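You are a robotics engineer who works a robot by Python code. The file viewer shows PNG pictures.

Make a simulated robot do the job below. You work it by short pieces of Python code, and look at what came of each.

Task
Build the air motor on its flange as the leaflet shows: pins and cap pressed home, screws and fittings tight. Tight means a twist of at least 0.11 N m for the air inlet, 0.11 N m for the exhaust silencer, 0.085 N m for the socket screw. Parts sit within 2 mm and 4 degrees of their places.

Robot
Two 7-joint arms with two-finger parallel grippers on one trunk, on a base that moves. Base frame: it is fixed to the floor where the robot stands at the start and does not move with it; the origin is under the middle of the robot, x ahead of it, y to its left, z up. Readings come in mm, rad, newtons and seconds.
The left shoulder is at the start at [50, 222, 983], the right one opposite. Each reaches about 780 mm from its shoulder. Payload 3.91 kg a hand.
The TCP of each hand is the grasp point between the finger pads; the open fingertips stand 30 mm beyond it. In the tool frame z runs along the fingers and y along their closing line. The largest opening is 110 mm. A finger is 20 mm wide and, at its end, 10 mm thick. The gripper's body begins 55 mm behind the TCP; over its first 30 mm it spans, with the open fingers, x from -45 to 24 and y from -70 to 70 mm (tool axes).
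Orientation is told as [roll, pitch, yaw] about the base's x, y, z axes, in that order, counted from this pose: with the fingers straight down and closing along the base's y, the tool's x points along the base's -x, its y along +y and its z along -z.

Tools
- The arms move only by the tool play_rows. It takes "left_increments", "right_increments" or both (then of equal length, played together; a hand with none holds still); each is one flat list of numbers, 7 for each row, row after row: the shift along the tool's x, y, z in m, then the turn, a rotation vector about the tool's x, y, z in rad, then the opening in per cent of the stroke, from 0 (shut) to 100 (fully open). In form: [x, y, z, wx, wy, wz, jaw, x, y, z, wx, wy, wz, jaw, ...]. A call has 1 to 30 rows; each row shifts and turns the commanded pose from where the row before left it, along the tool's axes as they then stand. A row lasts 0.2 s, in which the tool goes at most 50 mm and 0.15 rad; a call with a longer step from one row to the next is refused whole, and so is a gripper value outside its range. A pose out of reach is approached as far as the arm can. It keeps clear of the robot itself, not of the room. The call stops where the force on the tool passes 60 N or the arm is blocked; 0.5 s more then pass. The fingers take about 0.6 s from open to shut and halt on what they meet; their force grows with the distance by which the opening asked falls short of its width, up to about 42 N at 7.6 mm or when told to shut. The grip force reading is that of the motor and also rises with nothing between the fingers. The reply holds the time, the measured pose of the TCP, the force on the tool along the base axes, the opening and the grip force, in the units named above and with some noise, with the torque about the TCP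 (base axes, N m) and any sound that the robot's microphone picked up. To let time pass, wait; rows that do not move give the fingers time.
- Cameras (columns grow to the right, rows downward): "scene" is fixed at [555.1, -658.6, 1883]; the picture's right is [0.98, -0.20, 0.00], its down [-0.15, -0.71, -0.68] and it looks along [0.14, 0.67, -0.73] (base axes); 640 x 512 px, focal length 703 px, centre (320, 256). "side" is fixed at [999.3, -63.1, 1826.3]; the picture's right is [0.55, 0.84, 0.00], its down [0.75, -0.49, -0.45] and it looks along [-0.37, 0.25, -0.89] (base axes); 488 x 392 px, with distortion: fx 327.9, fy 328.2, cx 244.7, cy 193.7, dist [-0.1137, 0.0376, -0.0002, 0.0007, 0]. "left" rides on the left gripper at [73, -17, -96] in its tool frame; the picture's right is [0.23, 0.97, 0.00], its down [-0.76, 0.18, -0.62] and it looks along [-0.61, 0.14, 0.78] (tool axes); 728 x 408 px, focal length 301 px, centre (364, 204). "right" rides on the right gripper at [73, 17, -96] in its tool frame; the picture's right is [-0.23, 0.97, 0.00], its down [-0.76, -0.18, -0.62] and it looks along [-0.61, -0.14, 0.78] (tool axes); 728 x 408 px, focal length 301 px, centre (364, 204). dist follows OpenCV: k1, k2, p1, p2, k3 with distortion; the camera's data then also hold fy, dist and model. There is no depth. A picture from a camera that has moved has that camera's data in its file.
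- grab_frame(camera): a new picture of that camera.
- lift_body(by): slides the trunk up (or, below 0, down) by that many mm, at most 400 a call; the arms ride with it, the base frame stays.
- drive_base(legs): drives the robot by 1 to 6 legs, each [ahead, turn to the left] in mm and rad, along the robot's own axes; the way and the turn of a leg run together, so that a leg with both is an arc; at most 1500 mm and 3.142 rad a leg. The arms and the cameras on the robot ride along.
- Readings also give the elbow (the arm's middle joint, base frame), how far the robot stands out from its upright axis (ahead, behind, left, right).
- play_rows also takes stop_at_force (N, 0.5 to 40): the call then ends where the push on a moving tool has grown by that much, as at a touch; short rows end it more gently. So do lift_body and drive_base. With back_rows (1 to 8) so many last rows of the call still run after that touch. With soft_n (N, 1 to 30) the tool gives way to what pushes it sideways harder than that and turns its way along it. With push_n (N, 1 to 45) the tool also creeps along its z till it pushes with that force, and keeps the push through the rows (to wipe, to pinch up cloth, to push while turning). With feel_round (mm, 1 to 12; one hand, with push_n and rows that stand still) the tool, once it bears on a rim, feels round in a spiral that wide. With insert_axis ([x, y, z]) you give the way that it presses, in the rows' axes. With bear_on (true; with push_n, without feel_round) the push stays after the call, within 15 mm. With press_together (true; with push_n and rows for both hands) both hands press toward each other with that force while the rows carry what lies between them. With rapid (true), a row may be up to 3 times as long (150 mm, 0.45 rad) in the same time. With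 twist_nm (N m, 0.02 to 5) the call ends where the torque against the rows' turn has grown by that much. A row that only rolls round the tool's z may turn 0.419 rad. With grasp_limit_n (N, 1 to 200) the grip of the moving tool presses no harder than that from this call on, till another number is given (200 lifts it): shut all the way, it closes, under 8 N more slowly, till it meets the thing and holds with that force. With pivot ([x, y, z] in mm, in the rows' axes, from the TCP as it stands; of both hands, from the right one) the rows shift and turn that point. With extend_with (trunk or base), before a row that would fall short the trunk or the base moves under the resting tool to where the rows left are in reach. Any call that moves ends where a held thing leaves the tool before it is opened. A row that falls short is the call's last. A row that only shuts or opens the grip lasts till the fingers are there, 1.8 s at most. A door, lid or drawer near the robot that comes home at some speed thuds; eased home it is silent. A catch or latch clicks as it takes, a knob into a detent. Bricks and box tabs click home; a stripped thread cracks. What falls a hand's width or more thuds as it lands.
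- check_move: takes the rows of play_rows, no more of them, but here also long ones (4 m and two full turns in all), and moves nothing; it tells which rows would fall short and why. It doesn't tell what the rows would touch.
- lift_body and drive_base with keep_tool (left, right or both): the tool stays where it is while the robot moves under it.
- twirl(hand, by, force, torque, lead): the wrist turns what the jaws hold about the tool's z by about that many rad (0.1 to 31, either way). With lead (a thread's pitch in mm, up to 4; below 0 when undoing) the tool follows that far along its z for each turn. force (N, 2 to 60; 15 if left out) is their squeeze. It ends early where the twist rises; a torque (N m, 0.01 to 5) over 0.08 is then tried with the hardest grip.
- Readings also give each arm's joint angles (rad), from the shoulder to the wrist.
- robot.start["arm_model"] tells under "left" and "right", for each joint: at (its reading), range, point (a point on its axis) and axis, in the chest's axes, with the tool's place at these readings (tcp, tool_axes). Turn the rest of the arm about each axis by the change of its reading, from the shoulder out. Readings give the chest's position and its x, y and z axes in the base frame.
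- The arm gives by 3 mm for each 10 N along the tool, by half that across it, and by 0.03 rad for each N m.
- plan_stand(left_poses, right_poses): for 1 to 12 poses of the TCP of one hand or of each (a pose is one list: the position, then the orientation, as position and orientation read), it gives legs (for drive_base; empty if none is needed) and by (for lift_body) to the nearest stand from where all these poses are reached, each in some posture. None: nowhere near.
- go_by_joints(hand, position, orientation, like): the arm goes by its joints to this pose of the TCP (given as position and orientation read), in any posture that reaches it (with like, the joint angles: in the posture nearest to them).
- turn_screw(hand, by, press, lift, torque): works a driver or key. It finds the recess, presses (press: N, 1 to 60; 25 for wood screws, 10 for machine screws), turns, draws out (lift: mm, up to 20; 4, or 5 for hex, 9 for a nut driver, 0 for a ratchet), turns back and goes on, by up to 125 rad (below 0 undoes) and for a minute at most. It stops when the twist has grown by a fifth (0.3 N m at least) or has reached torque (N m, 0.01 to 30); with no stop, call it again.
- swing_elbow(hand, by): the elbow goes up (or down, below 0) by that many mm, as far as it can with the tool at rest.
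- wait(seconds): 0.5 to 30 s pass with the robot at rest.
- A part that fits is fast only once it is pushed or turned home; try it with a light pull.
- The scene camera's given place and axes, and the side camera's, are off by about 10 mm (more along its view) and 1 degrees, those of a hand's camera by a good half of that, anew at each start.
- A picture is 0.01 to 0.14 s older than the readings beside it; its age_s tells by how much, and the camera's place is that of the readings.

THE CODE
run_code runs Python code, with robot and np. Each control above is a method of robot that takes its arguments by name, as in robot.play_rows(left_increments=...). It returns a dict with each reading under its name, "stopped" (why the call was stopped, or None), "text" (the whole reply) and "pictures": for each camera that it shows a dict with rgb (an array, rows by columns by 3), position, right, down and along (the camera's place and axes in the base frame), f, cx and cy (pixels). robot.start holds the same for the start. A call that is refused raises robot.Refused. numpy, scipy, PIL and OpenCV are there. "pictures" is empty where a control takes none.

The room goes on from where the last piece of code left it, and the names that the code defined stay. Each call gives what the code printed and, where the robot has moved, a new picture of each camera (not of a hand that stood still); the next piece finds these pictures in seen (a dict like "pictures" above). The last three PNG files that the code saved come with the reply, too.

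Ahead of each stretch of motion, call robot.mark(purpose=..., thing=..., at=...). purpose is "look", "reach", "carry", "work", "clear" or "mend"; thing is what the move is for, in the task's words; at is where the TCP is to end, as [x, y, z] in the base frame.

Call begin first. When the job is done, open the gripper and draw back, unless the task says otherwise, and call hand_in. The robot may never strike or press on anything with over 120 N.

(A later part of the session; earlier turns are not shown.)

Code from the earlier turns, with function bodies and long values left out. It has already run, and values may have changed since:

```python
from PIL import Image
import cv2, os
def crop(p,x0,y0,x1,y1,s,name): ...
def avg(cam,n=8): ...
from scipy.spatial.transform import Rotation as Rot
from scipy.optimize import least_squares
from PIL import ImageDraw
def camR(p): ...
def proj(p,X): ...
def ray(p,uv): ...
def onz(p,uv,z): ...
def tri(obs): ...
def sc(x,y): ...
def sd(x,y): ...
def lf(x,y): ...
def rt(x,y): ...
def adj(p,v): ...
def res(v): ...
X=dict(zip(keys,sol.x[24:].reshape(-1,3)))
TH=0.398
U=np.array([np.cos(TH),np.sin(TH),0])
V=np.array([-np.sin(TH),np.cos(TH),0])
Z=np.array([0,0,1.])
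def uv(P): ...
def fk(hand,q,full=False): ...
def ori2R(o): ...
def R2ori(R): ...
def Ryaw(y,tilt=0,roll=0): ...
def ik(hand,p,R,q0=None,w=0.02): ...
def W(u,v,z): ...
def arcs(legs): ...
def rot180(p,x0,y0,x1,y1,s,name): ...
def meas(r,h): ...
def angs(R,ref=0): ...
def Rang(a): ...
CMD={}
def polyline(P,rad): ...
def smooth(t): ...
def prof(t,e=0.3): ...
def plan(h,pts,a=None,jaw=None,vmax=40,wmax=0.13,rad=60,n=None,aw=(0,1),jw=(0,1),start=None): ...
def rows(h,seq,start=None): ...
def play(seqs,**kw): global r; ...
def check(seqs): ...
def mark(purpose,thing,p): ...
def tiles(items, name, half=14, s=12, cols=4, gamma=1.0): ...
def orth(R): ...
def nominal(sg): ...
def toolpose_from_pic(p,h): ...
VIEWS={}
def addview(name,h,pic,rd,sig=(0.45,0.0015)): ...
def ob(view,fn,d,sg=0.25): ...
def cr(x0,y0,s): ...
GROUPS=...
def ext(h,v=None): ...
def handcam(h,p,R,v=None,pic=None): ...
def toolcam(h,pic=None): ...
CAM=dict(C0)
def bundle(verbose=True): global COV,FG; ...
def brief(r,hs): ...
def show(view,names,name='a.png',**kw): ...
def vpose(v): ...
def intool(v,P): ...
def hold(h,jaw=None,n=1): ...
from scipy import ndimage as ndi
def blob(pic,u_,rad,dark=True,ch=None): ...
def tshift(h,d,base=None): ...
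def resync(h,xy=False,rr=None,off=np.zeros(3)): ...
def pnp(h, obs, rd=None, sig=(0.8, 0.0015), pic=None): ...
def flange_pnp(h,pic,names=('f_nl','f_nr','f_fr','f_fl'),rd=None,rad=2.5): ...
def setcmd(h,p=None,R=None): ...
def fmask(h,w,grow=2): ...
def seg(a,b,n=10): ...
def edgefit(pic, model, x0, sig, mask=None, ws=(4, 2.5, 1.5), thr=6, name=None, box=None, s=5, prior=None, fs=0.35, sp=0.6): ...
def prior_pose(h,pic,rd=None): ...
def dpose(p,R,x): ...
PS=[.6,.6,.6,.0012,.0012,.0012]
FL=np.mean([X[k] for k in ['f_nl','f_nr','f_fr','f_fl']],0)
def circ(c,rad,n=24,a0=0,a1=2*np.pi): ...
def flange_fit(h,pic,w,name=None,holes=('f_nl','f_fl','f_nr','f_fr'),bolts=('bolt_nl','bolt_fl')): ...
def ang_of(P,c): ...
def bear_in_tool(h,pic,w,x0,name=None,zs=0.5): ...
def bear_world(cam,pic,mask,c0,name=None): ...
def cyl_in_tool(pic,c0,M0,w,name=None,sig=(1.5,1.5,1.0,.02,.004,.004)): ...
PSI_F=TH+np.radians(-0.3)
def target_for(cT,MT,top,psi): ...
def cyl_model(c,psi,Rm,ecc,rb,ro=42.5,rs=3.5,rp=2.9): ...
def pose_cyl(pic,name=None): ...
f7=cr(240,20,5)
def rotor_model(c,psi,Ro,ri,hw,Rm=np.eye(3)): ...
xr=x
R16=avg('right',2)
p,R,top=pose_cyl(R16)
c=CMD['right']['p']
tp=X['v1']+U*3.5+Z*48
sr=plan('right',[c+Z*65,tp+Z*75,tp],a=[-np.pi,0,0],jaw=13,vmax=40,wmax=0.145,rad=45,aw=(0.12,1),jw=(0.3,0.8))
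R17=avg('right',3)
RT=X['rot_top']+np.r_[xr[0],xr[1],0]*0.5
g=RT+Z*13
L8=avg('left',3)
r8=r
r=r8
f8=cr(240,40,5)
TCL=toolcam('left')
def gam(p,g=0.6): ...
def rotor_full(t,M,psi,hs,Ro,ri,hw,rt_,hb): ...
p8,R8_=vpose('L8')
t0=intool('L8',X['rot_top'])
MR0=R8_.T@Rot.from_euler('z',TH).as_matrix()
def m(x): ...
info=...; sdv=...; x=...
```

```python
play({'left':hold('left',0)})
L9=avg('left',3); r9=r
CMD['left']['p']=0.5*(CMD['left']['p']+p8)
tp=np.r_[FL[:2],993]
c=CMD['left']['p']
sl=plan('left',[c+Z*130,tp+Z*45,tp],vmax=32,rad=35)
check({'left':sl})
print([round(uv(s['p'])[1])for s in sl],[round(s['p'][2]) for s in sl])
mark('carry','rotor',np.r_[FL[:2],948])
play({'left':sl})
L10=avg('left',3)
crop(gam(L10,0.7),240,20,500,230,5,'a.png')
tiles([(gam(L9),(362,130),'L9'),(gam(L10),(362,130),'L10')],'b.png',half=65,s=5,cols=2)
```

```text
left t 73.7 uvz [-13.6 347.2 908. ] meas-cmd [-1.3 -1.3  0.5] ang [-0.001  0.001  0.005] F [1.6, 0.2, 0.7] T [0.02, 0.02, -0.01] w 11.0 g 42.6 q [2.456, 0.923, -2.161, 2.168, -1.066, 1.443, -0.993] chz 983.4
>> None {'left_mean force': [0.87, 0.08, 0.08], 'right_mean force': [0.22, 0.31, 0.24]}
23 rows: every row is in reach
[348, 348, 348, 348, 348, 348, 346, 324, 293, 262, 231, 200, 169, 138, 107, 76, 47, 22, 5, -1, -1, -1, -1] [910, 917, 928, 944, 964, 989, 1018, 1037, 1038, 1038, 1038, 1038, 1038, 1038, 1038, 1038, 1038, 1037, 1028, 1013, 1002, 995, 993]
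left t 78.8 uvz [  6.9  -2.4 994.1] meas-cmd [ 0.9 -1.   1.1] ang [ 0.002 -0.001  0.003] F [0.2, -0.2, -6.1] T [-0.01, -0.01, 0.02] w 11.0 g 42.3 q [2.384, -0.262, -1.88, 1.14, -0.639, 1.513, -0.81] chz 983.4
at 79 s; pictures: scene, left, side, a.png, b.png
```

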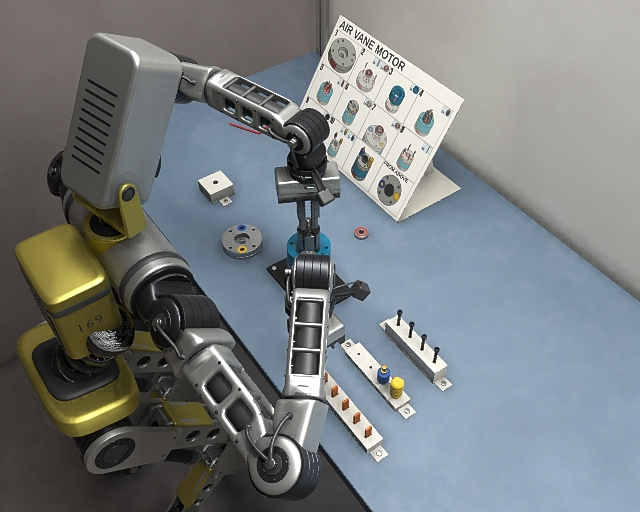

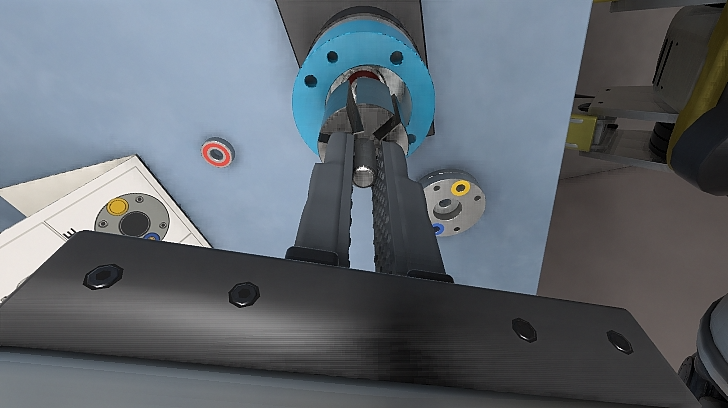

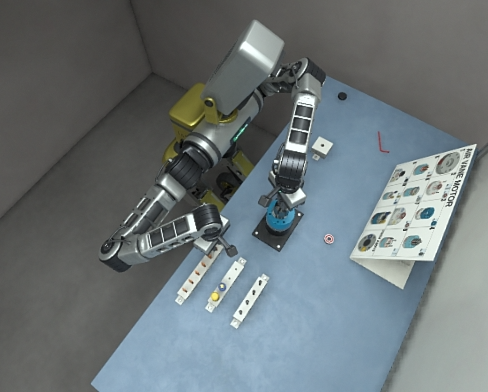

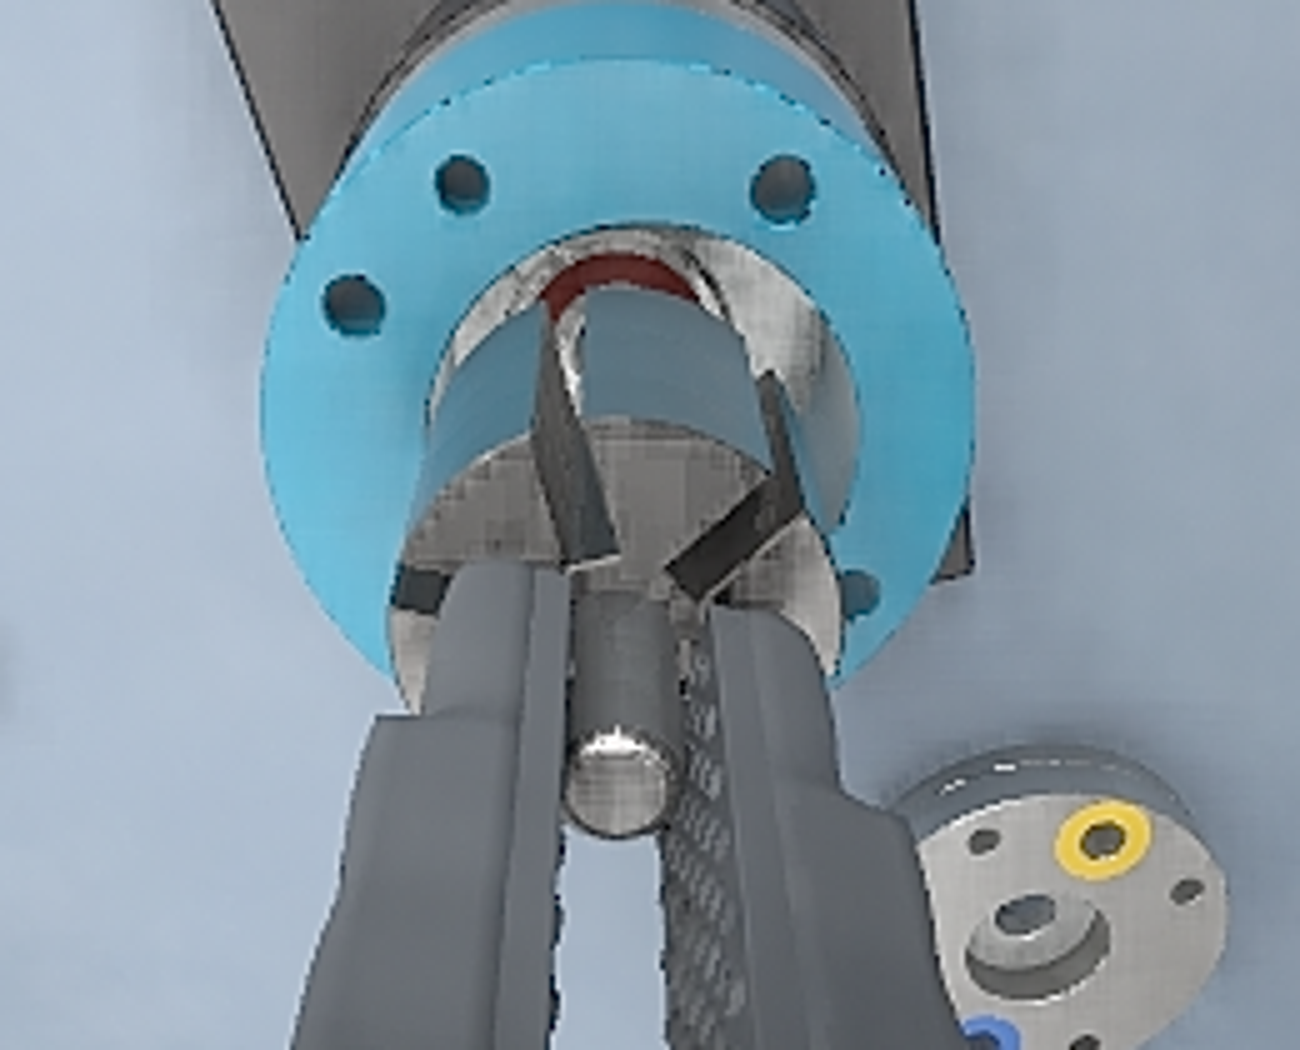

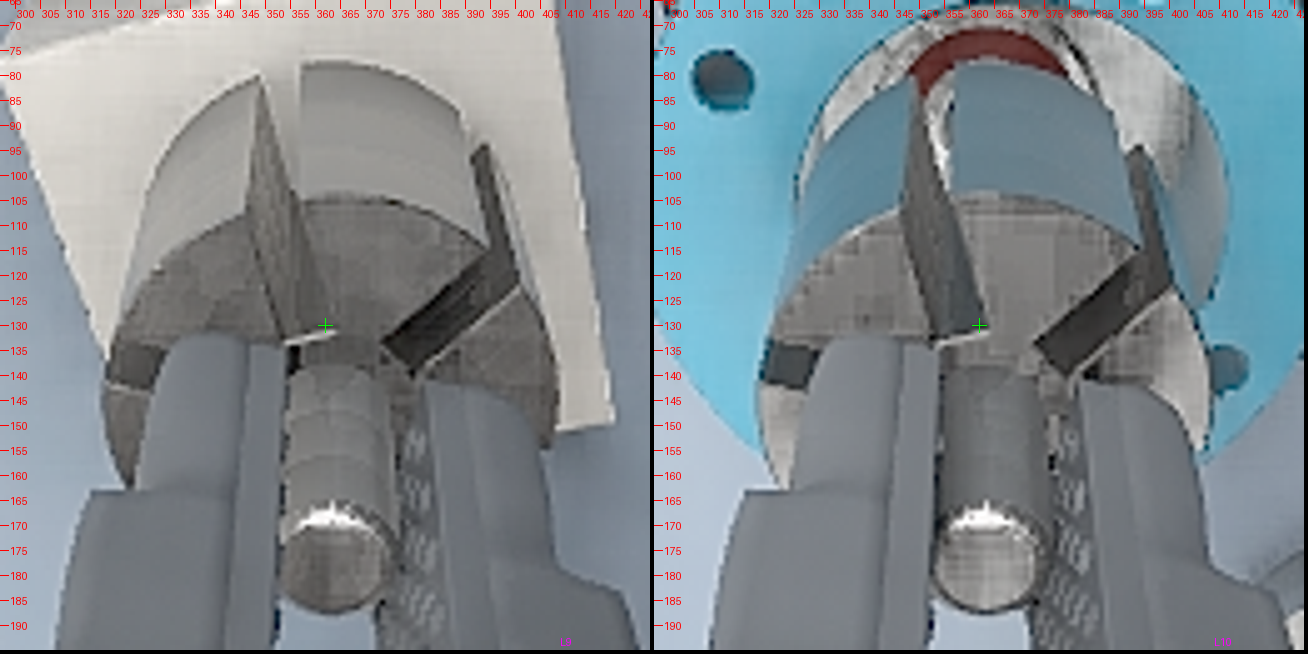

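```python
CT=FL+Z*40.1; PSI_C=PSI_F+0.005
def cyl_world(c=None,psi=None): return cyl_model(CT if c is None else c,PSI_C if psi is None else psi,np.eye(3),[-3,0],26.16,42.68,3.5,2.88)
def polymask(cam,P,m=None,grow=1):
    m=np.zeros((408,728),np.uint8) if m is None else m.copy(); t=np.zeros_like(m)
    cv2.fillConvexPoly(t,cv2.convexHull(np.round(proj(cam,P)-.5).astype(np.int32)),1)
    return m|cv2.dilate(t,np.ones((2*grow+1,2*grow+1),np.uint8))
def m(x): return TCL,rotor_full(t0+x[:3],MR0@Rot.from_rotvec([x[4],x[5],0]).as_matrix(),x[3],26.2,22.3,8.7,2.38,4.88,39.3)
for pic in (L9,L10):
    x,sdv,info=edgefit(gam(pic),m,[-.5,.6,-.3,np.radians(30),0,0],[.5,.5,.3,.05,.004,.004],fmask('left',11),name='b.png',ws=(3,2,1.5),thr=3); print(x,t0+x[:3])
tT=t0+x[:3]; MRT=MR0@Rot.from_rotvec([x[4],x[5],0]).as_matrix()@Rot.from_euler('z',x[3]).as_matrix()
Prot=np.vstack([tT-MRT[:,2]*d+22.6*np.c_[np.cos(np.arange(20)*.314),np.sin(np.arange(20)*.314),np.zeros(20)] for d in (26,66)])
mk=polymask(TCL,Prot,fmask('left',11,1))
p0,R0_=prior_pose('left',L10)
def m(y): return handcam('left',*dpose(p0,R0_,y)),cyl_world()+[circ(X['b1'],13.44,40),circ(X['b1'],9.29,30),circ(FL,13.44,20,a0=1.1+np.pi-.7,a1=1.1+np.pi+.7)]
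y,sdv,info=edgefit(L10,m,[0]*6,PS,mk,name='a.png'); print(y,sdv,info)
p,R=dpose(p0,R0_,y)
for d in (0,26,66,90): print(d,uv(p+R@(tT-MRT[:,2]*d))-uv(FL))
Mw=R@MRT; print('slot angle',np.degrees(np.arctan2(Mw[1,0],Mw[0,0])-TH),Mw[:,2],p-CMD['left']['p'])
```

```text
[-0.476  0.823 -0.209  0.524  0.002 -0.001] [-0.401  0.131 12.35 ]
[-0.519  0.577 -0.291  0.519  0.002  0.002] [-0.444 -0.115 12.268]
[ 0.166  0.224 -0.169 -0.002 -0.001 -0.003] [0.097 0.089 0.196 0.001 0.001 0.001] [(83, 0.14, 0.44), (40, -0.09, 0.38), 0, (12, -0.07, 0.2), (24, 0.09, 0.36), (24, 0.07, 0.16), 0, (24, 0.25, 0.27), (38, -0.07, 0.17), (28, -0.04, 0.2), (20, 0.01, 0.15)]
0 [  0.874   0.337 110.938]
26 [ 0.865  0.292 84.938]
66 [ 0.852  0.221 44.938]
90 [ 0.845  0.179 20.938]
slot angle 29.631137064215583 [-0.     0.002  1.   ] [0.559 0.231 0.36 ]
at 79 s; pictures: b.png, a.png
```

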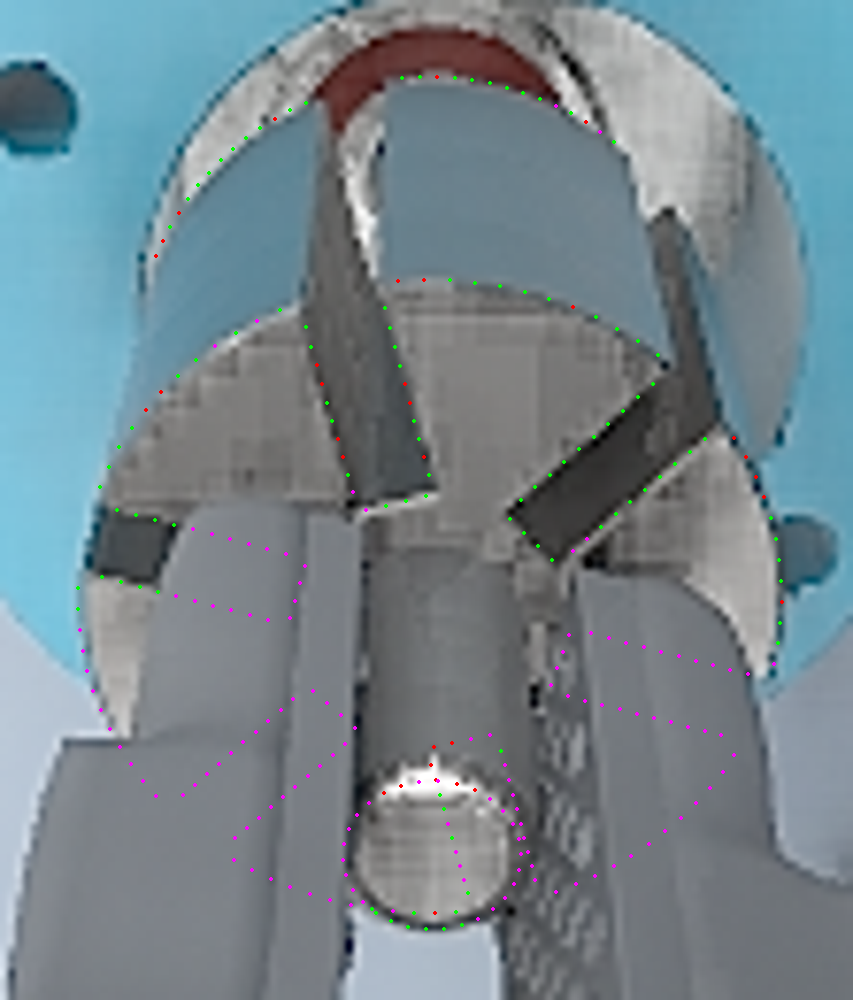

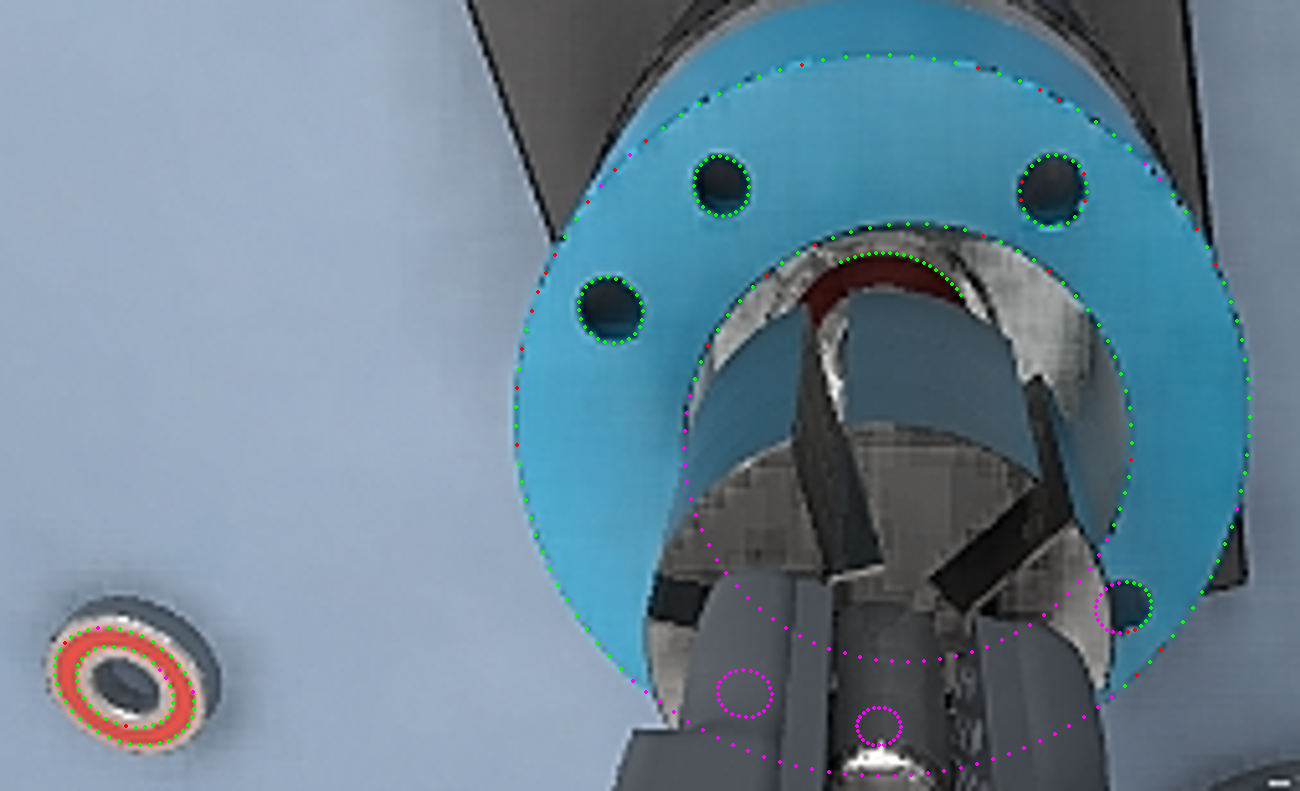

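```python
p0=CMD['left']['p']-U*0.95-V*0.2-Z*2.5
seq=plan('left',[p0],n=2)
seq+=plan('left',[p0-Z*46],n=12,start=seq[-1])
play({'left':seq},stop_at_force=9)
L11=avg('left',3)
def rotor_held(pic,name=None,w=11):
    def m(x): return TCL,rotor_full(t0+x[:3],MR0@Rot.from_rotvec([x[4],x[5],0]).as_matrix(),x[3],26.2,22.3,8.7,2.38,4.88,39.3)[:-1]
    x,sdv,info=edgefit(gam(pic),m,[-.5,.6,-.3,np.radians(30),0,0],[.5,.5,.5,.05,.004,.004],fmask('left',w),ws=(3,2,1.5),thr=3); print(x,t0+x[:3])
    tT=t0+x[:3]; MRT=MR0@Rot.from_rotvec([x[4],x[5],0]).as_matrix()@Rot.from_euler('z',x[3]).as_matrix()
    p0,R0_=prior_pose('left',pic)
    def m(y): return handcam('left',*dpose(p0,R0_,y)),cyl_world()+[circ(X['b1'],13.44,40),circ(X['b1'],9.29,30)]
    y,sdv,info=edgefit(pic,m,[0]*6,PS,polymask(TCL,Prot[:20],fmask('left',w,1)),name=name); print(y,info)
    p,R=dpose(p0,R0_,y)
    for d in (0,26,66): print(d,uv(p+R@(tT-MRT[:,2]*d))-uv(FL))
    Mw=R@MRT; print('slot angle',np.degrees(np.arctan2(Mw[1,0],Mw[0,0])-TH),Mw[:,2],p-CMD['left']['p'])
    return p,R
p,R=rotor_held(L11,'a.png')
```

```text
left t 81.9 uvz [  5.4  -1.3 947.1] meas-cmd [0.3 0.3 2.6] ang [-0.    -0.003 -0.001] F [-0.1, 1.9, 4.5] T [0.12, 0.01, -0.03] w 11.0 g 42.2 q [2.33, -0.255, -1.915, 1.255, -0.688, 1.391, -0.761] chz 983.6
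[-0.528  0.678 -0.03   0.522  0.001 -0.001] [-0.453 -0.014 12.529]
[-0.744  0.304  0.247 -0.001 -0.002 -0.003] [(87, 0.1, 0.21), (50, -0.09, 0.35), 0, (4, 0.19, 0.45), (23, 0.19, 0.38), (24, -0.05, 0.15), (24, 0.29, 0.3), (24, 0.21, 0.26), (40, -0.01, 0.16), (24, -0.01, 0.13)]
0 [-0.555  1.11  63.972]
26 [-0.435  1.002 37.972]
66 [-0.25   0.835 -2.027]
slot angle 29.754415766086684 [-0.006  0.002  1.   ] [-0.201  0.939  2.155]
at 82 s; pictures: scene, left, side, a.png
```

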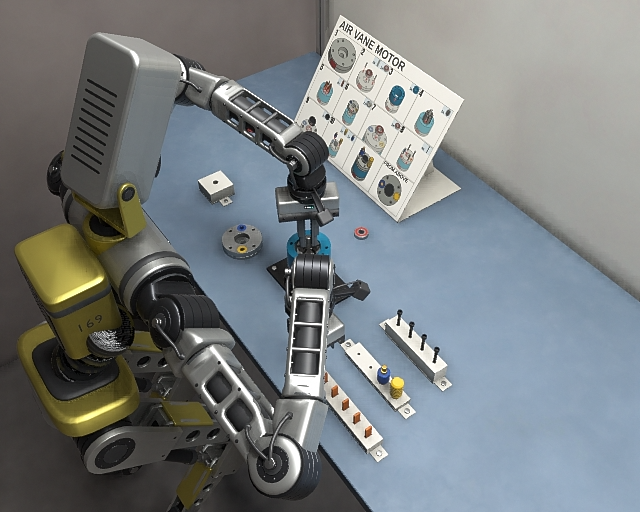

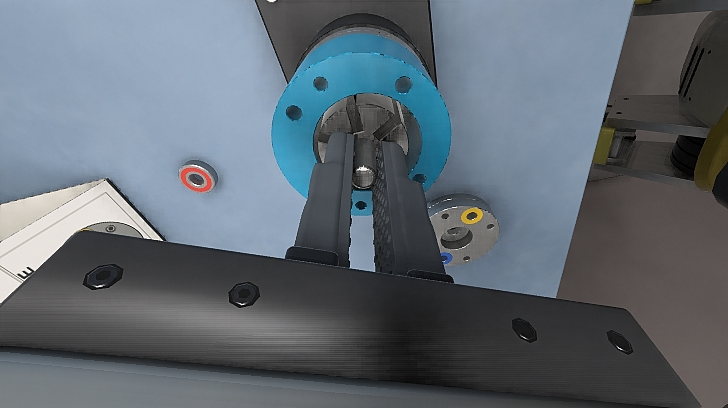

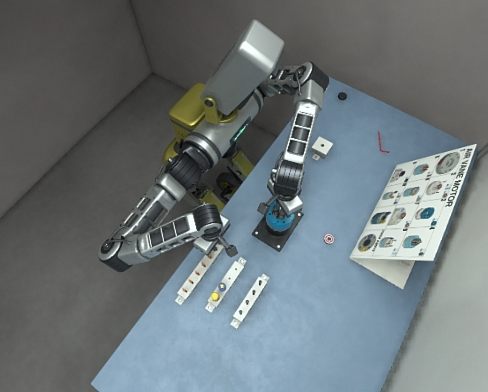

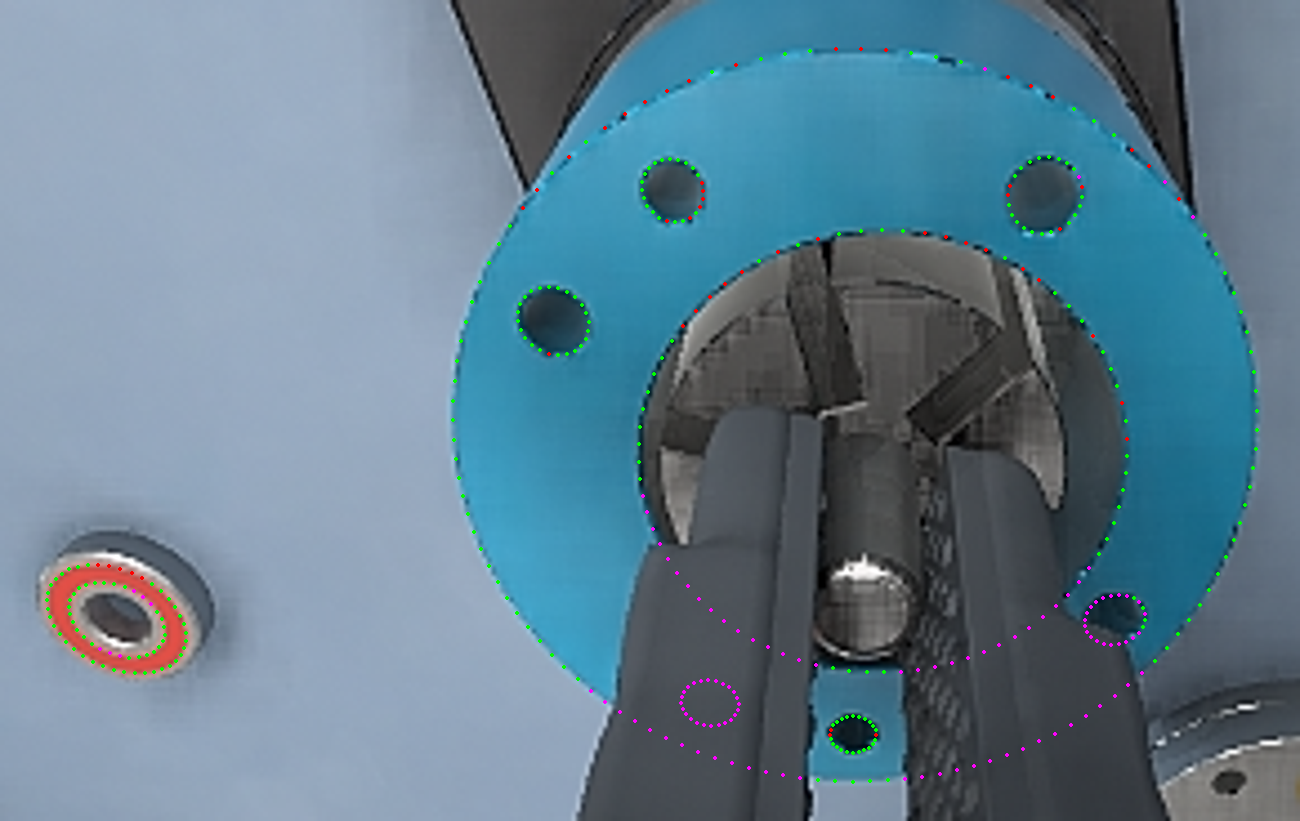

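```python
CMD['left']['p']=CMD['left']['p']+Z*1.5
mark('clear','rotor',W(-51,235,965))
play({'left':hold('left',22)})
L12=avg('left',3); r12=r
c=CMD['left']['p']; tp=W(-51,235,965)
play({'left':plan('left',[c+Z*45,W(-40,190,995),tp],a=0.55,jaw=95,vmax=40,rad=45,aw=(0.2,1),jw=(0.3,1))})
L13=avg('left',3); print(addview('L13','left',L13,r,(0.6,0.0012)))
crop(gam(L12,0.7),260,40,470,230,6,'a.png')
SC=avg('scene',3); SD=avg('side',3)
tiles([(SC,(309,245),'scene'),(SD,(281,214),'side')],'b.png',half=32,s=10,cols=2)
```

```text
left t 82.9 uvz [  5.4  -1.3 947.3] meas-cmd [0.3 0.3 1.3] ang [-0.    -0.003 -0.001] F [-1.0, 0.3, -0.1] T [0.0, 0.0, 0.01] w 23.7 g 0.0 q [2.33, -0.253, -1.913, 1.255, -0.688, 1.393, -0.761] chz 983.4
>> None {'left_mean force': [0.29, 0.39, -0.93], 'right_mean force': [-0.03, 0.18, 0.09]}
left t 85.5 uvz [-50.3 234.3 963.9] meas-cmd [ 0.7 -0.7 -1.1] ang [-0.    -0.004  0.   ] F [0.8, 0.3, -0.7] T [-0.02, 0.01, 0.04] w 104.2 g 0.1 q [2.423, 0.597, -1.84, 2.096, -0.846, 1.457, -1.241] chz 982.2
(array([-1.1 ,  0.51, -0.91]), array([ 0.001, -0.002, -0.001]))
at 85 s; pictures: scene, left, side, a.png, b.png
```

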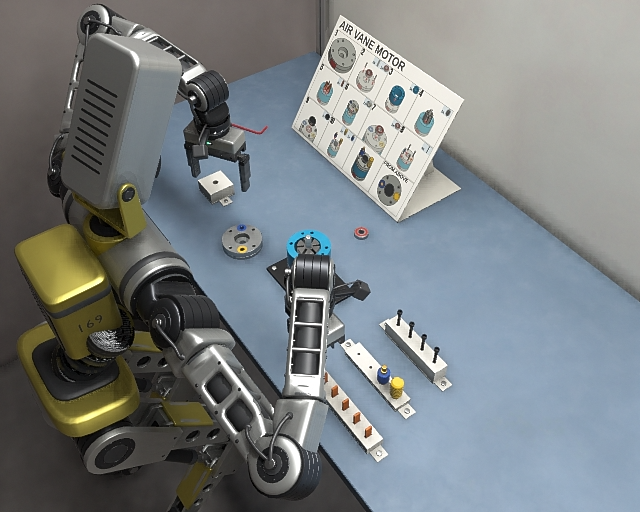

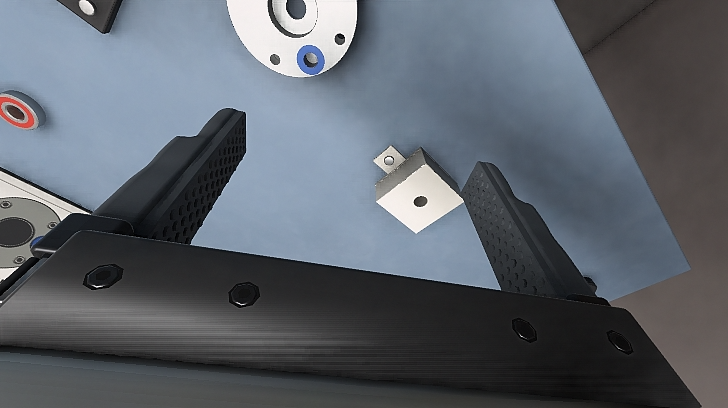

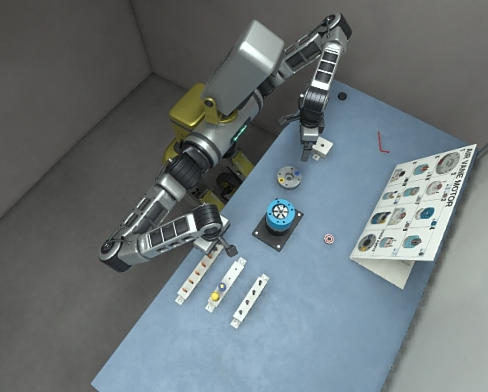

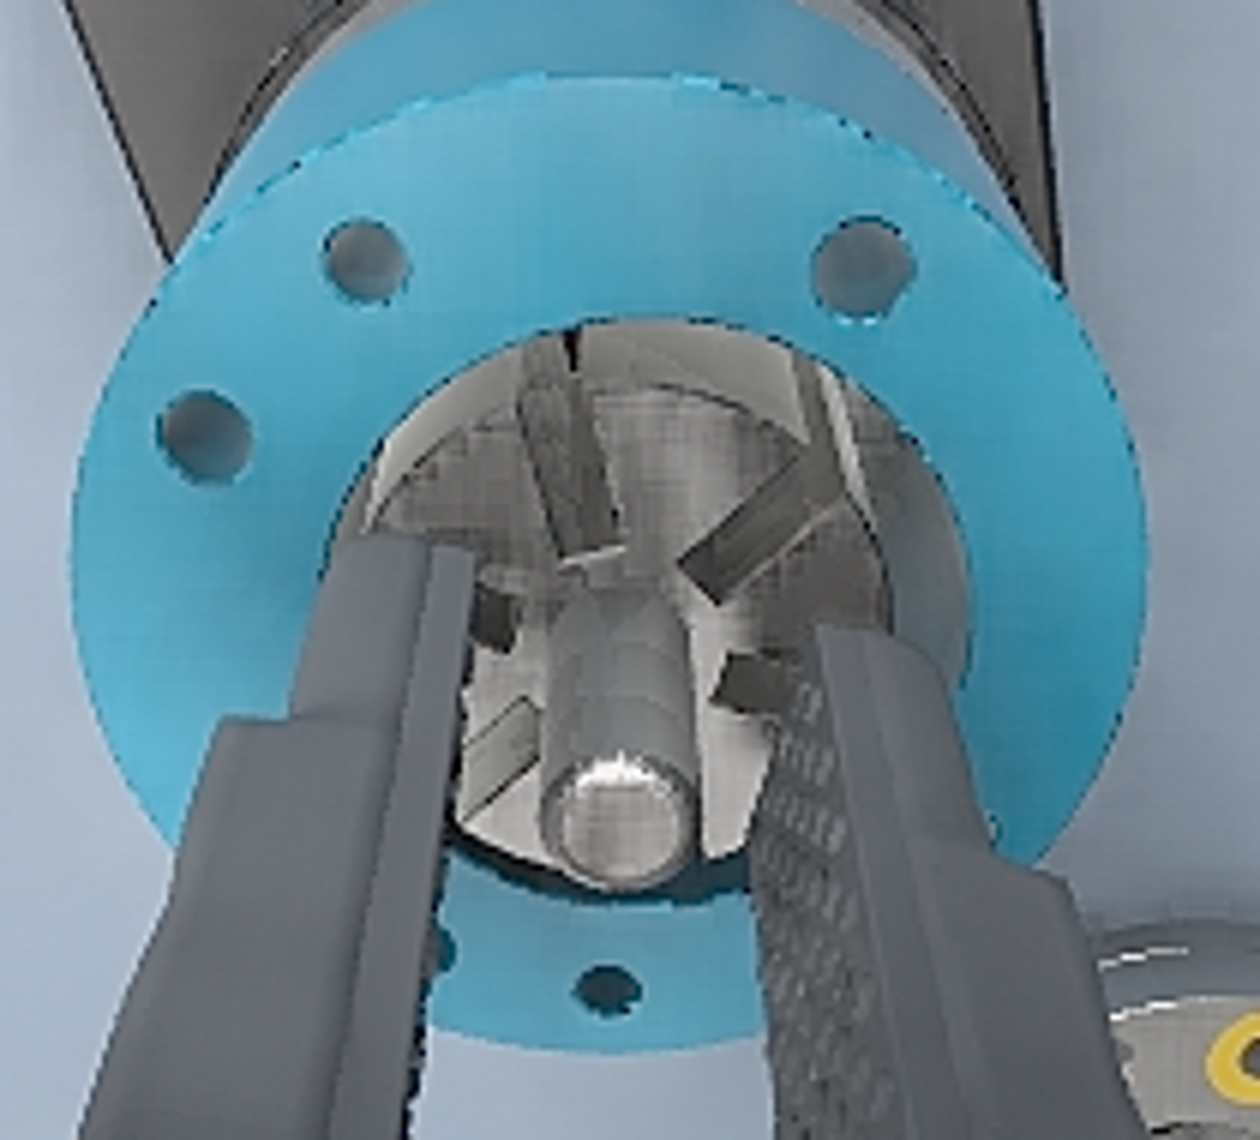

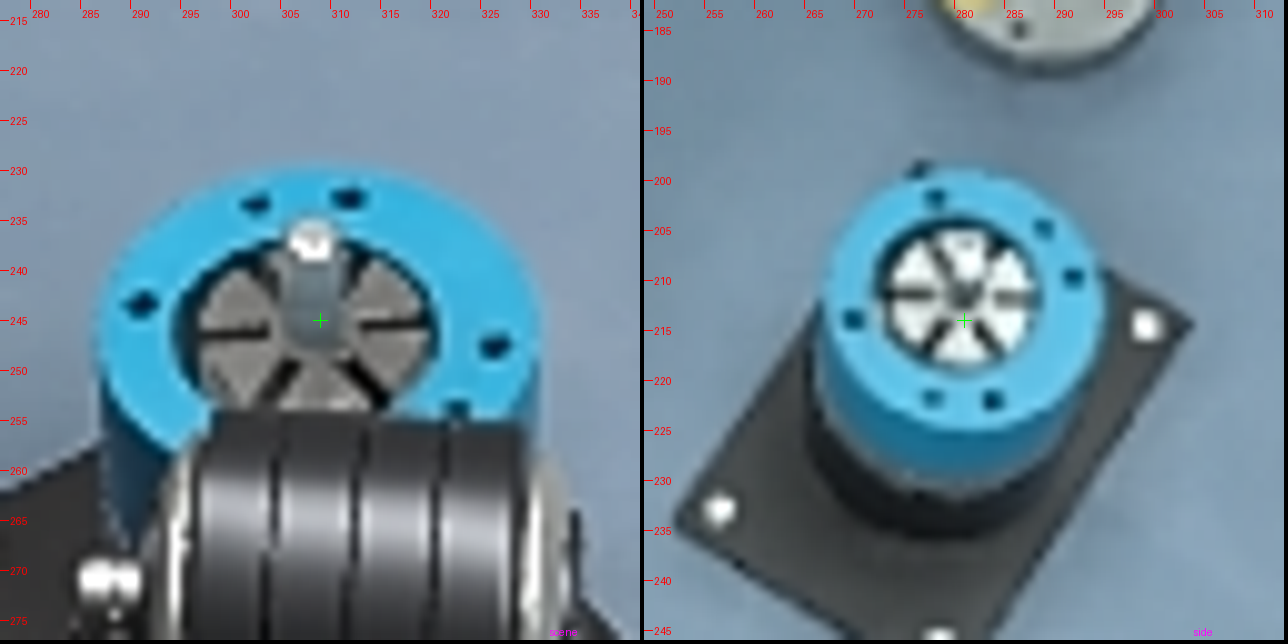

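```python
def edgefit2(pics,model,x0,sig,masks=None,ws=(4,2.5,1.5),thr=5,name=None,prior=None,fs=0.35,sp=0.6,show=0):
    ims=[p['rgb'].astype(np.float32) for p in pics]; x0=np.array(x0,float); x=x0.copy(); sig=np.array(sig,float)
    pr=x0 if prior is None else np.array(prior,float)
    def pts(x,tan=False):
        o=[]
        for cam,cs in model(x):
            P=np.vstack([c[0] for c in cs]); q=proj(cam,P)
            if tan:
                T=np.vstack([c[1] for c in cs]); t=proj(cam,P+0.05*T)-q; t/=np.linalg.norm(t,axis=1)[:,None]+1e-12; o.append((q,t))
            else: o.append(q)
        return o
    for w in ws:
        D=[]
        for j,(q,t) in enumerate(pts(x,True)):
            im=ims[j]; nn=np.c_[t[:,1],-t[:,0]]
            ok=(q[:,0]>2)&(q[:,0]<im.shape[1]-2)&(q[:,1]>2)&(q[:,1]<im.shape[0]-2)
            if masks and masks[j] is not None: ok&=masks[j][np.clip(q[:,1].astype(int),0,im.shape[0]-1),np.clip(q[:,0].astype(int),0,im.shape[1]-1)]==0
            d=np.arange(-w-1.5,w+1.51,0.1); G=q[:,None,:]+d[None,:,None]*nn[:,None,:]
            g=np.stack([ndi.gaussian_filter1d(sum(ndi.map_coordinates(im[...,k],[G[...,1]-.5+o*t[:,1:2],G[...,0]-.5+o*t[:,0:1]],order=1,mode='nearest') for o in(-.7,0,.7))/3,5,axis=1,order=1)*10 for k in range(3)],-1)
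            g=np.sqrt((g**2).mean(-1))[:,15:-15]; dd=d[15:-15]; i=g.argmax(1); gm=g.max(1)
            ok&=(gm>thr)&(i>0)&(i<len(dd)-1); D.append((ok,q+dd[i][:,None]*nn,nn))
        def f(x):
            rr=np.concatenate([((q-e)*nn).sum(1)[ok] for q,(ok,e,nn) in zip(pts(x),D)])
            return np.r_[np.sign(rr)*fs*np.sqrt(np.log1p((rr/fs)**2))/sp,(x-pr)/sig]
        so=least_squares(f,x,x_scale=sig,max_nfev=25); x=so.x
    sdv=np.sqrt(np.diag(np.linalg.inv(so.jac.T@so.jac))); info=[]; IM=[]
    for j,(q,(ok,e,nn)) in enumerate(zip(pts(x),D)):
        rr=((q-e)*nn).sum(1); info.append((int(ok.sum()),round(float(np.median(np.abs(rr[ok]))),2) if ok.any() else None))
        if name and ok.any():
            lo=np.maximum(q[ok].min(0)-8,0).astype(int); hi=np.minimum(q[ok].max(0)+8,[ims[j].shape[1],ims[j].shape[0]]).astype(int)
            s=min(10,(1400/len(pics))/(hi[0]-lo[0]),900/(hi[1]-lo[1]))
            I=Image.fromarray(pics[j]['rgb'][lo[1]:hi[1],lo[0]:hi[0]]).resize((int((hi[0]-lo[0])*s),int((hi[1]-lo[1])*s)),Image.BICUBIC); Dr=ImageDraw.Draw(I)
            for a,o,e_ in zip((q-lo)*s,ok,rr): Dr.ellipse([a[0]-1.5,a[1]-1.5,a[0]+1.5,a[1]+1.5],fill=('lime' if abs(e_)<0.6 else 'red') if o else 'magenta')
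            IM.append(I)
    if IM:
        O=Image.new('RGB',(sum(i.width+4 for i in IM),max(i.height for i in IM))); xx=0
        for I in IM: O.paste(I,(xx,0)); xx+=I.width+4
        O.save(name)
    return x,sdv,info
f17=cr(130,0,3)
d={}
for k,u_,rad,dk in [('bolt_nr',(110.5,31),9,False)]:
    c,ax,e=blob(R17,u_,rad,dk); print(k,c,ax,e); d[k]=c
ob('R17',None,d,0.25); ob('R17',f17,dict(vbL=(577,380),v1=(727,433),v2=(904,397),v3=(1094,357),v4=(1294,316),v5=(1509,273)),0.4)
ob('R17',None,dict(v6=(706.2,75.6)),0.6)
f8_=cr(60,70,5); ob('R8',f8_,dict(v2=(468,588),v3=(680,846),v4=(843,1046)),0.4)
ob('R2',cr(170,0,3.5),dict(v2=(259,668),v3=(332,793),v4=(398,897)),0.4)
ob('scene',sc,dict(v5=(667,1096)),0.7); ob('side',sd,dict(v5=(153,1104)),0.7)
GROUPS[6]=['v1','v2','v3','v4','v5','v6']
CAM['L13']=handcam('left',VIEWS['L13']['p'],VIEWS['L13']['R'],pic=L13); d={}
for k,u_,rad in [('e_2',(340,39),6),('e_3',(275.5,59.5),5.5),('e_b',(311,59.5),7)]:
    c,ax,e=blob(L13,u_,rad); print(k,c,ax,e,proj(CAM['L13'],X[k])); d[k]=c
ob('L13',None,d,0.25); ob('L13',None,dict(rot_bolt=(389.5,160.5)),0.4)
ks=bundle()
for k in GROUPS[6]+GROUPS[1]+GROUPS[2]: print(k,uv(X[k]).round(2),end='; ')
```

```text
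bolt_nr [110.584  31.904] [11.288  7.334] 0.08672516671629271
e_2 [339.904  39.335] [5.756 5.206] 0.10446715524210504 [[339.221  39.496]]
e_3 [275.083  59.528] [5.834 4.784] 0.09215001976105963 [[274.301  59.353]]
e_b [310.985  59.552] [7.872 7.441] 0.19758504579006342 [[310.328  60.367]]
cost 75.13011123992287 621 FG [ 9.505 30.06   0.912]
left [-4.254  0.867  2.446] [-4.39  -2.843  2.43 ] +- [0.391 0.397 0.516] [2.207 2.464 1.568]
right [ 0.758 -2.707 -3.638] [ 6.835 -8.656 -1.796] +- [0.281 0.216 0.516] [1.205 1.365 1.061]
left [ 0.26  0.37 -0.34] [ 0.8 -0.6  0.1]
right [-0.09  0.89  0.66] [-0.9 -3.   1.5]
L1 [-0.14 -0.02 -0.05] [-0.   0.2 -0.1]
R1 [ 0.41 -0.63  0.07] [-0.5 -0.   0. ]
R2 [-0.2  -0.47  0.22] [-0.1  0.4  0.8]
R3 [-0.31  0.51 -0.82] [-0.3  0.2  0.1]
R5 [-0.24 -0.01  0.2 ] [ 0.2 -0.1  0.4]
R8 [-0.1   0.11 -0.26] [ 0.2 -0.3 -0.5]
R9 [ 0. -0. -0.] [ 0. -0. -0.]
R11 [-0.34  0.44  0.18] [0.1 0.  0. ]
L2 [ 0.07 -0.17 -0.08] [-0. -0.  0.]
L4 [ 0.  0. -0.] [0. 0. 0.]
L7 [ 0.08 -0.14 -0.08] [-0.1 -0.8 -0.4]
R17 [ 0.32 -0.31  0.19] [-0.2 -0.1 -0.3]
L8 [0.12 0.56 0.08] [0.2 0.7 0.4]
L13 [ 0.32 -0.04  0.04] [-0.1 -0.2  0.1]
 bad right blu [0.03 2.59]
[[0.0, -0.1], [-0.1, -0.1], [0.1, 0.2], [-0.2, 0.4], [0.2, 0.0], [-0.1, -0.2], [0.1, -0.1], [-0.1, 0.2], [0.1, -0.0], [-0.1, 0.2], [-0.3, 0.7], [-0.1, -0.4]]
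v1 [-114.77 -190.96  842.03]; v2 [-114.9  -222.81  842.02]; v3 [-115.09 -254.79  842.02]; v4 [-115.12 -286.76  842.04]; v5 [-115.33 -318.94  842.03]; v6 [-115.21 -349.8   842.03]; f_nl [-18.64  23.32 870.07]; f_nr [-18.89 -25.95 870.06]; f_pr [ 14.78 -35.22 870.06]; f_fr [ 30.42 -26.16 870.06]; f_fl [ 30.67  23.12 870.06]; f_pl [ 15.03  32.05 870.07]; e_y [-67.5  141.2  820.89]; e_b [-35.38 196.28 820.9 ]; e_1 [-85.19 159.79 820.88]; e_2 [-59.92 202.51 820.88]; e_3 [-17.25 177.58 820.87]; e_4 [-42.28 134.99 820.89];
at 85 s; pictures: none, as the robot has not moved
```

```python
FLn=np.mean([X[k] for k in ['f_nl','f_nr','f_fr','f_fl']],0); print(FLn-FL); FL=FLn; CT=FL+Z*40.1
TCR=toolcam('right'); TCL=toolcam('left')
def box_edges(top,M,L,T,h0,h1,campos,ntop=8,nv=12,bottom=False,sil=False):
    # M columns: length dir, thickness dir, up. visible edges only
    C=lambda i,j,d: top+M[:,0]*i*L/2+M[:,1]*j*T/2-M[:,2]*d
    o=[]
    if h0==0: o+=[seg(C(-1,j,0),C(1,j,0),ntop) for j in(-1,1)]+[seg(C(i,-1,0),C(i,1,0),4) for i in(-1,1)]
    vi,vj=campos
    for i in(-1,1):
        for j in(-1,1):
            if (i==vi or j==vj) and not(sil and i==vi and j==vj): o.append(seg(C(i,j,h0),C(i,j,h1),nv))
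    if bottom: o+=[seg(C(vi,-1,h1),C(vi,1,h1),6),seg(C(-1,vj,h1),C(1,vj,h1),6)]
    return o
MW=Rot.from_euler('z',TH).as_matrix()
VANE={}
for k,vs in [('v1',['R17','R2','R3','R8']),('v2',['R17','R2','R3','R8']),('v3',['R17','R2','R8']),('v4',['R17','R2']),('v5',['R17']),('v6',['R17'])]:
    t0_=X[k].copy()
    if k=='v6': t0_=X['v5']-V*32
    sg=[(int(np.sign((CAM[v]['position']-t0_)@U)),int(np.sign((CAM[v]['position']-t0_)@V))) for v in vs]
    def m(x):
        M=MW@Rot.from_rotvec(x[3:6]).as_matrix()
        return [(CAM[v],box_edges(t0_+MW@x[:3],M,x[6],x[7],0,22,s_,sil=True)) for v,s_ in zip(vs,sg)]
    one=len(vs)==1
    x,sdv,info=edgefit2([VIEWS[v]['pic'] for v in vs],m,[0,0,0,0,0,0,13,4],[1,1,.1 if one else .5,.02,.02,.02,.1 if one else 1,.1 if one else .5],[fmask('right',VIEWS[v]['w']) for v in vs],name={'v1':'a.png','v6':'b.png'}.get(k),ws=(3,2,1.3))
    print(k,uv(t0_+MW@x[:3]).round(2),x[3:],sdv[3:6],info); VANE[k]=(t0_+MW@x[:3],x[3:6])
```

```text
[-0.173 -0.072 -0.09 ]
v1 [-114.79 -190.89  842.31] [-0.     0.001  0.004 12.067  3.757] [0.005 0.011 0.007] [(46, 0.4), (47, 0.11), (48, 0.15), (47, 0.17)]
v2 [-114.89 -222.79  842.4 ] [-0.001  0.004  0.006 12.063  3.68 ] [0.008 0.011 0.01 ] [(46, 0.31), (47, 0.11), (47, 0.11), (47, 0.1)]
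v3 [-115.01 -254.67  842.53] [ 0.005  0.     0.009 12.077  3.633] [0.011 0.012 0.013] [(48, 0.25), (47, 0.1), (48, 0.11)]
v4 [-115.53 -286.84  842.08] [-0.001  0.004  0.006 12.056  3.652] [0.015 0.014 0.015] [(47, 0.1), (0, None)]
v5 [-115.22 -318.89  842.03] [ 0.002 -0.003  0.004 12.994  3.932] [0.016 0.013 0.016] [(33, 0.13)]
v6 [-115.32 -350.85  842.03] [ 0.002 -0.004  0.002 13.     3.942] [0.016 0.012 0.017] [(34, 0.15)]
at 85 s; pictures: a.png, b.png
```

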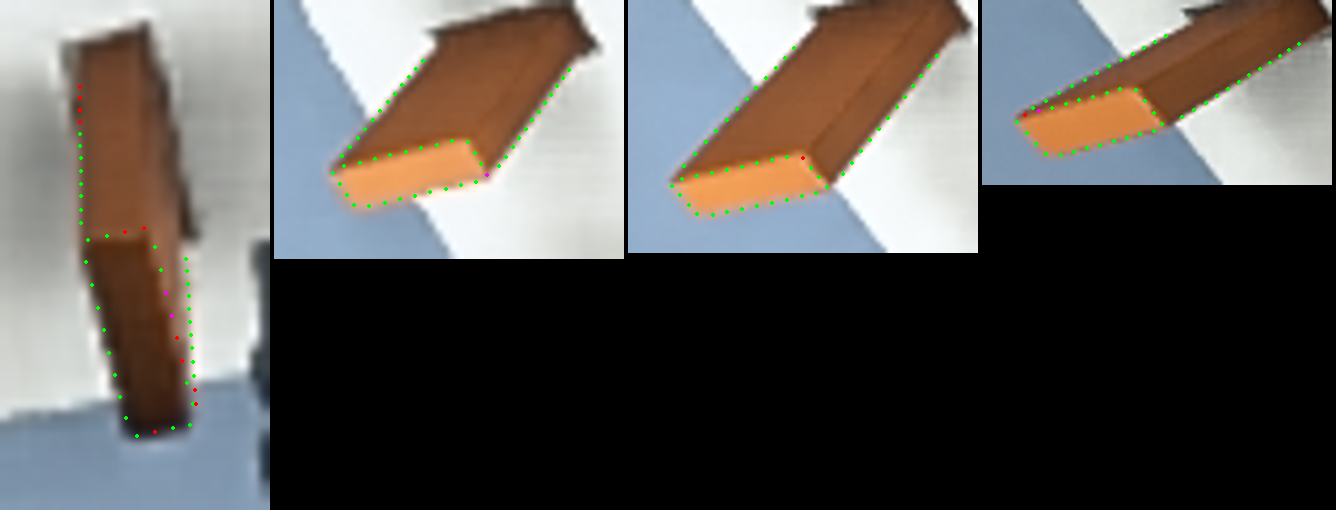

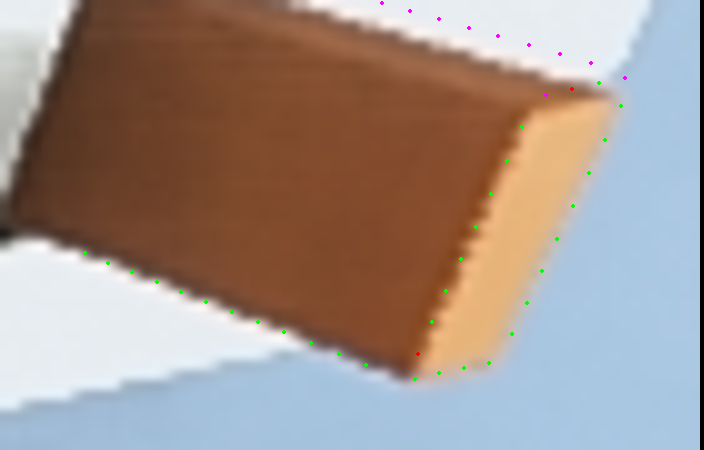

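```python
VT=[W(-114.8-0.11*i,-190.9-31.96*i,842.3) for i in range(6)]
p,R=vpose('R17'); print(p-CMD['right']['p'],angs(R,-np.pi)); CMD['right']['p']=p.copy()
g=VT[0]+U*3.5+Z*23
mark('reach','vane',g)
play({'right':plan('right',[g+Z*10,g],vmax=14)})
Va=avg('right',3); ra=r
def vane_in_tool(pic,rd,x0,name=None):
    p0,R0_=prior_pose('right',pic,rd); M0=R0_.T@MW
    def m(x): return [(TCR,box_edges(x[:3],M0@Rot.from_euler('z',x[3]).as_matrix(),12.06,3.72,0,22,(1,-1),sil=True))]
    x,sdv,info=edgefit2([pic],m,[*x0,0.005],[1,1,.4,.01],[fmask('right',rd['right_width'])],name=name,ws=(3,2,1.3)); print(x,sdv,info); return x[:3],M0@Rot.from_euler('z',x[3]).as_matrix()
tv,Mv=vane_in_tool(Va,ra,[-3.5,0,23],'a.png')
```

```text
[-1.237  0.117 -1.07 ] [-3.142  0.001  0.003]
right t 86.4 uvz [-110.6 -191.7  864.9] meas-cmd [ 0.7 -0.8 -0.4] ang [-0.001 -0.     0.004] F [-1.1, -0.1, -0.4] T [-0.01, -0.01, 0.03] w 14.3 g 0.0 q [2.419, 1.717, -2.014, 2.489, -1.314, 1.901, 0.848] chz 982.2
[-4.162 -0.571 22.891  0.003] [0.275 0.075 0.382 0.008] [(46, 0.1)]
at 86 s; pictures: scene, right, side, a.png
```

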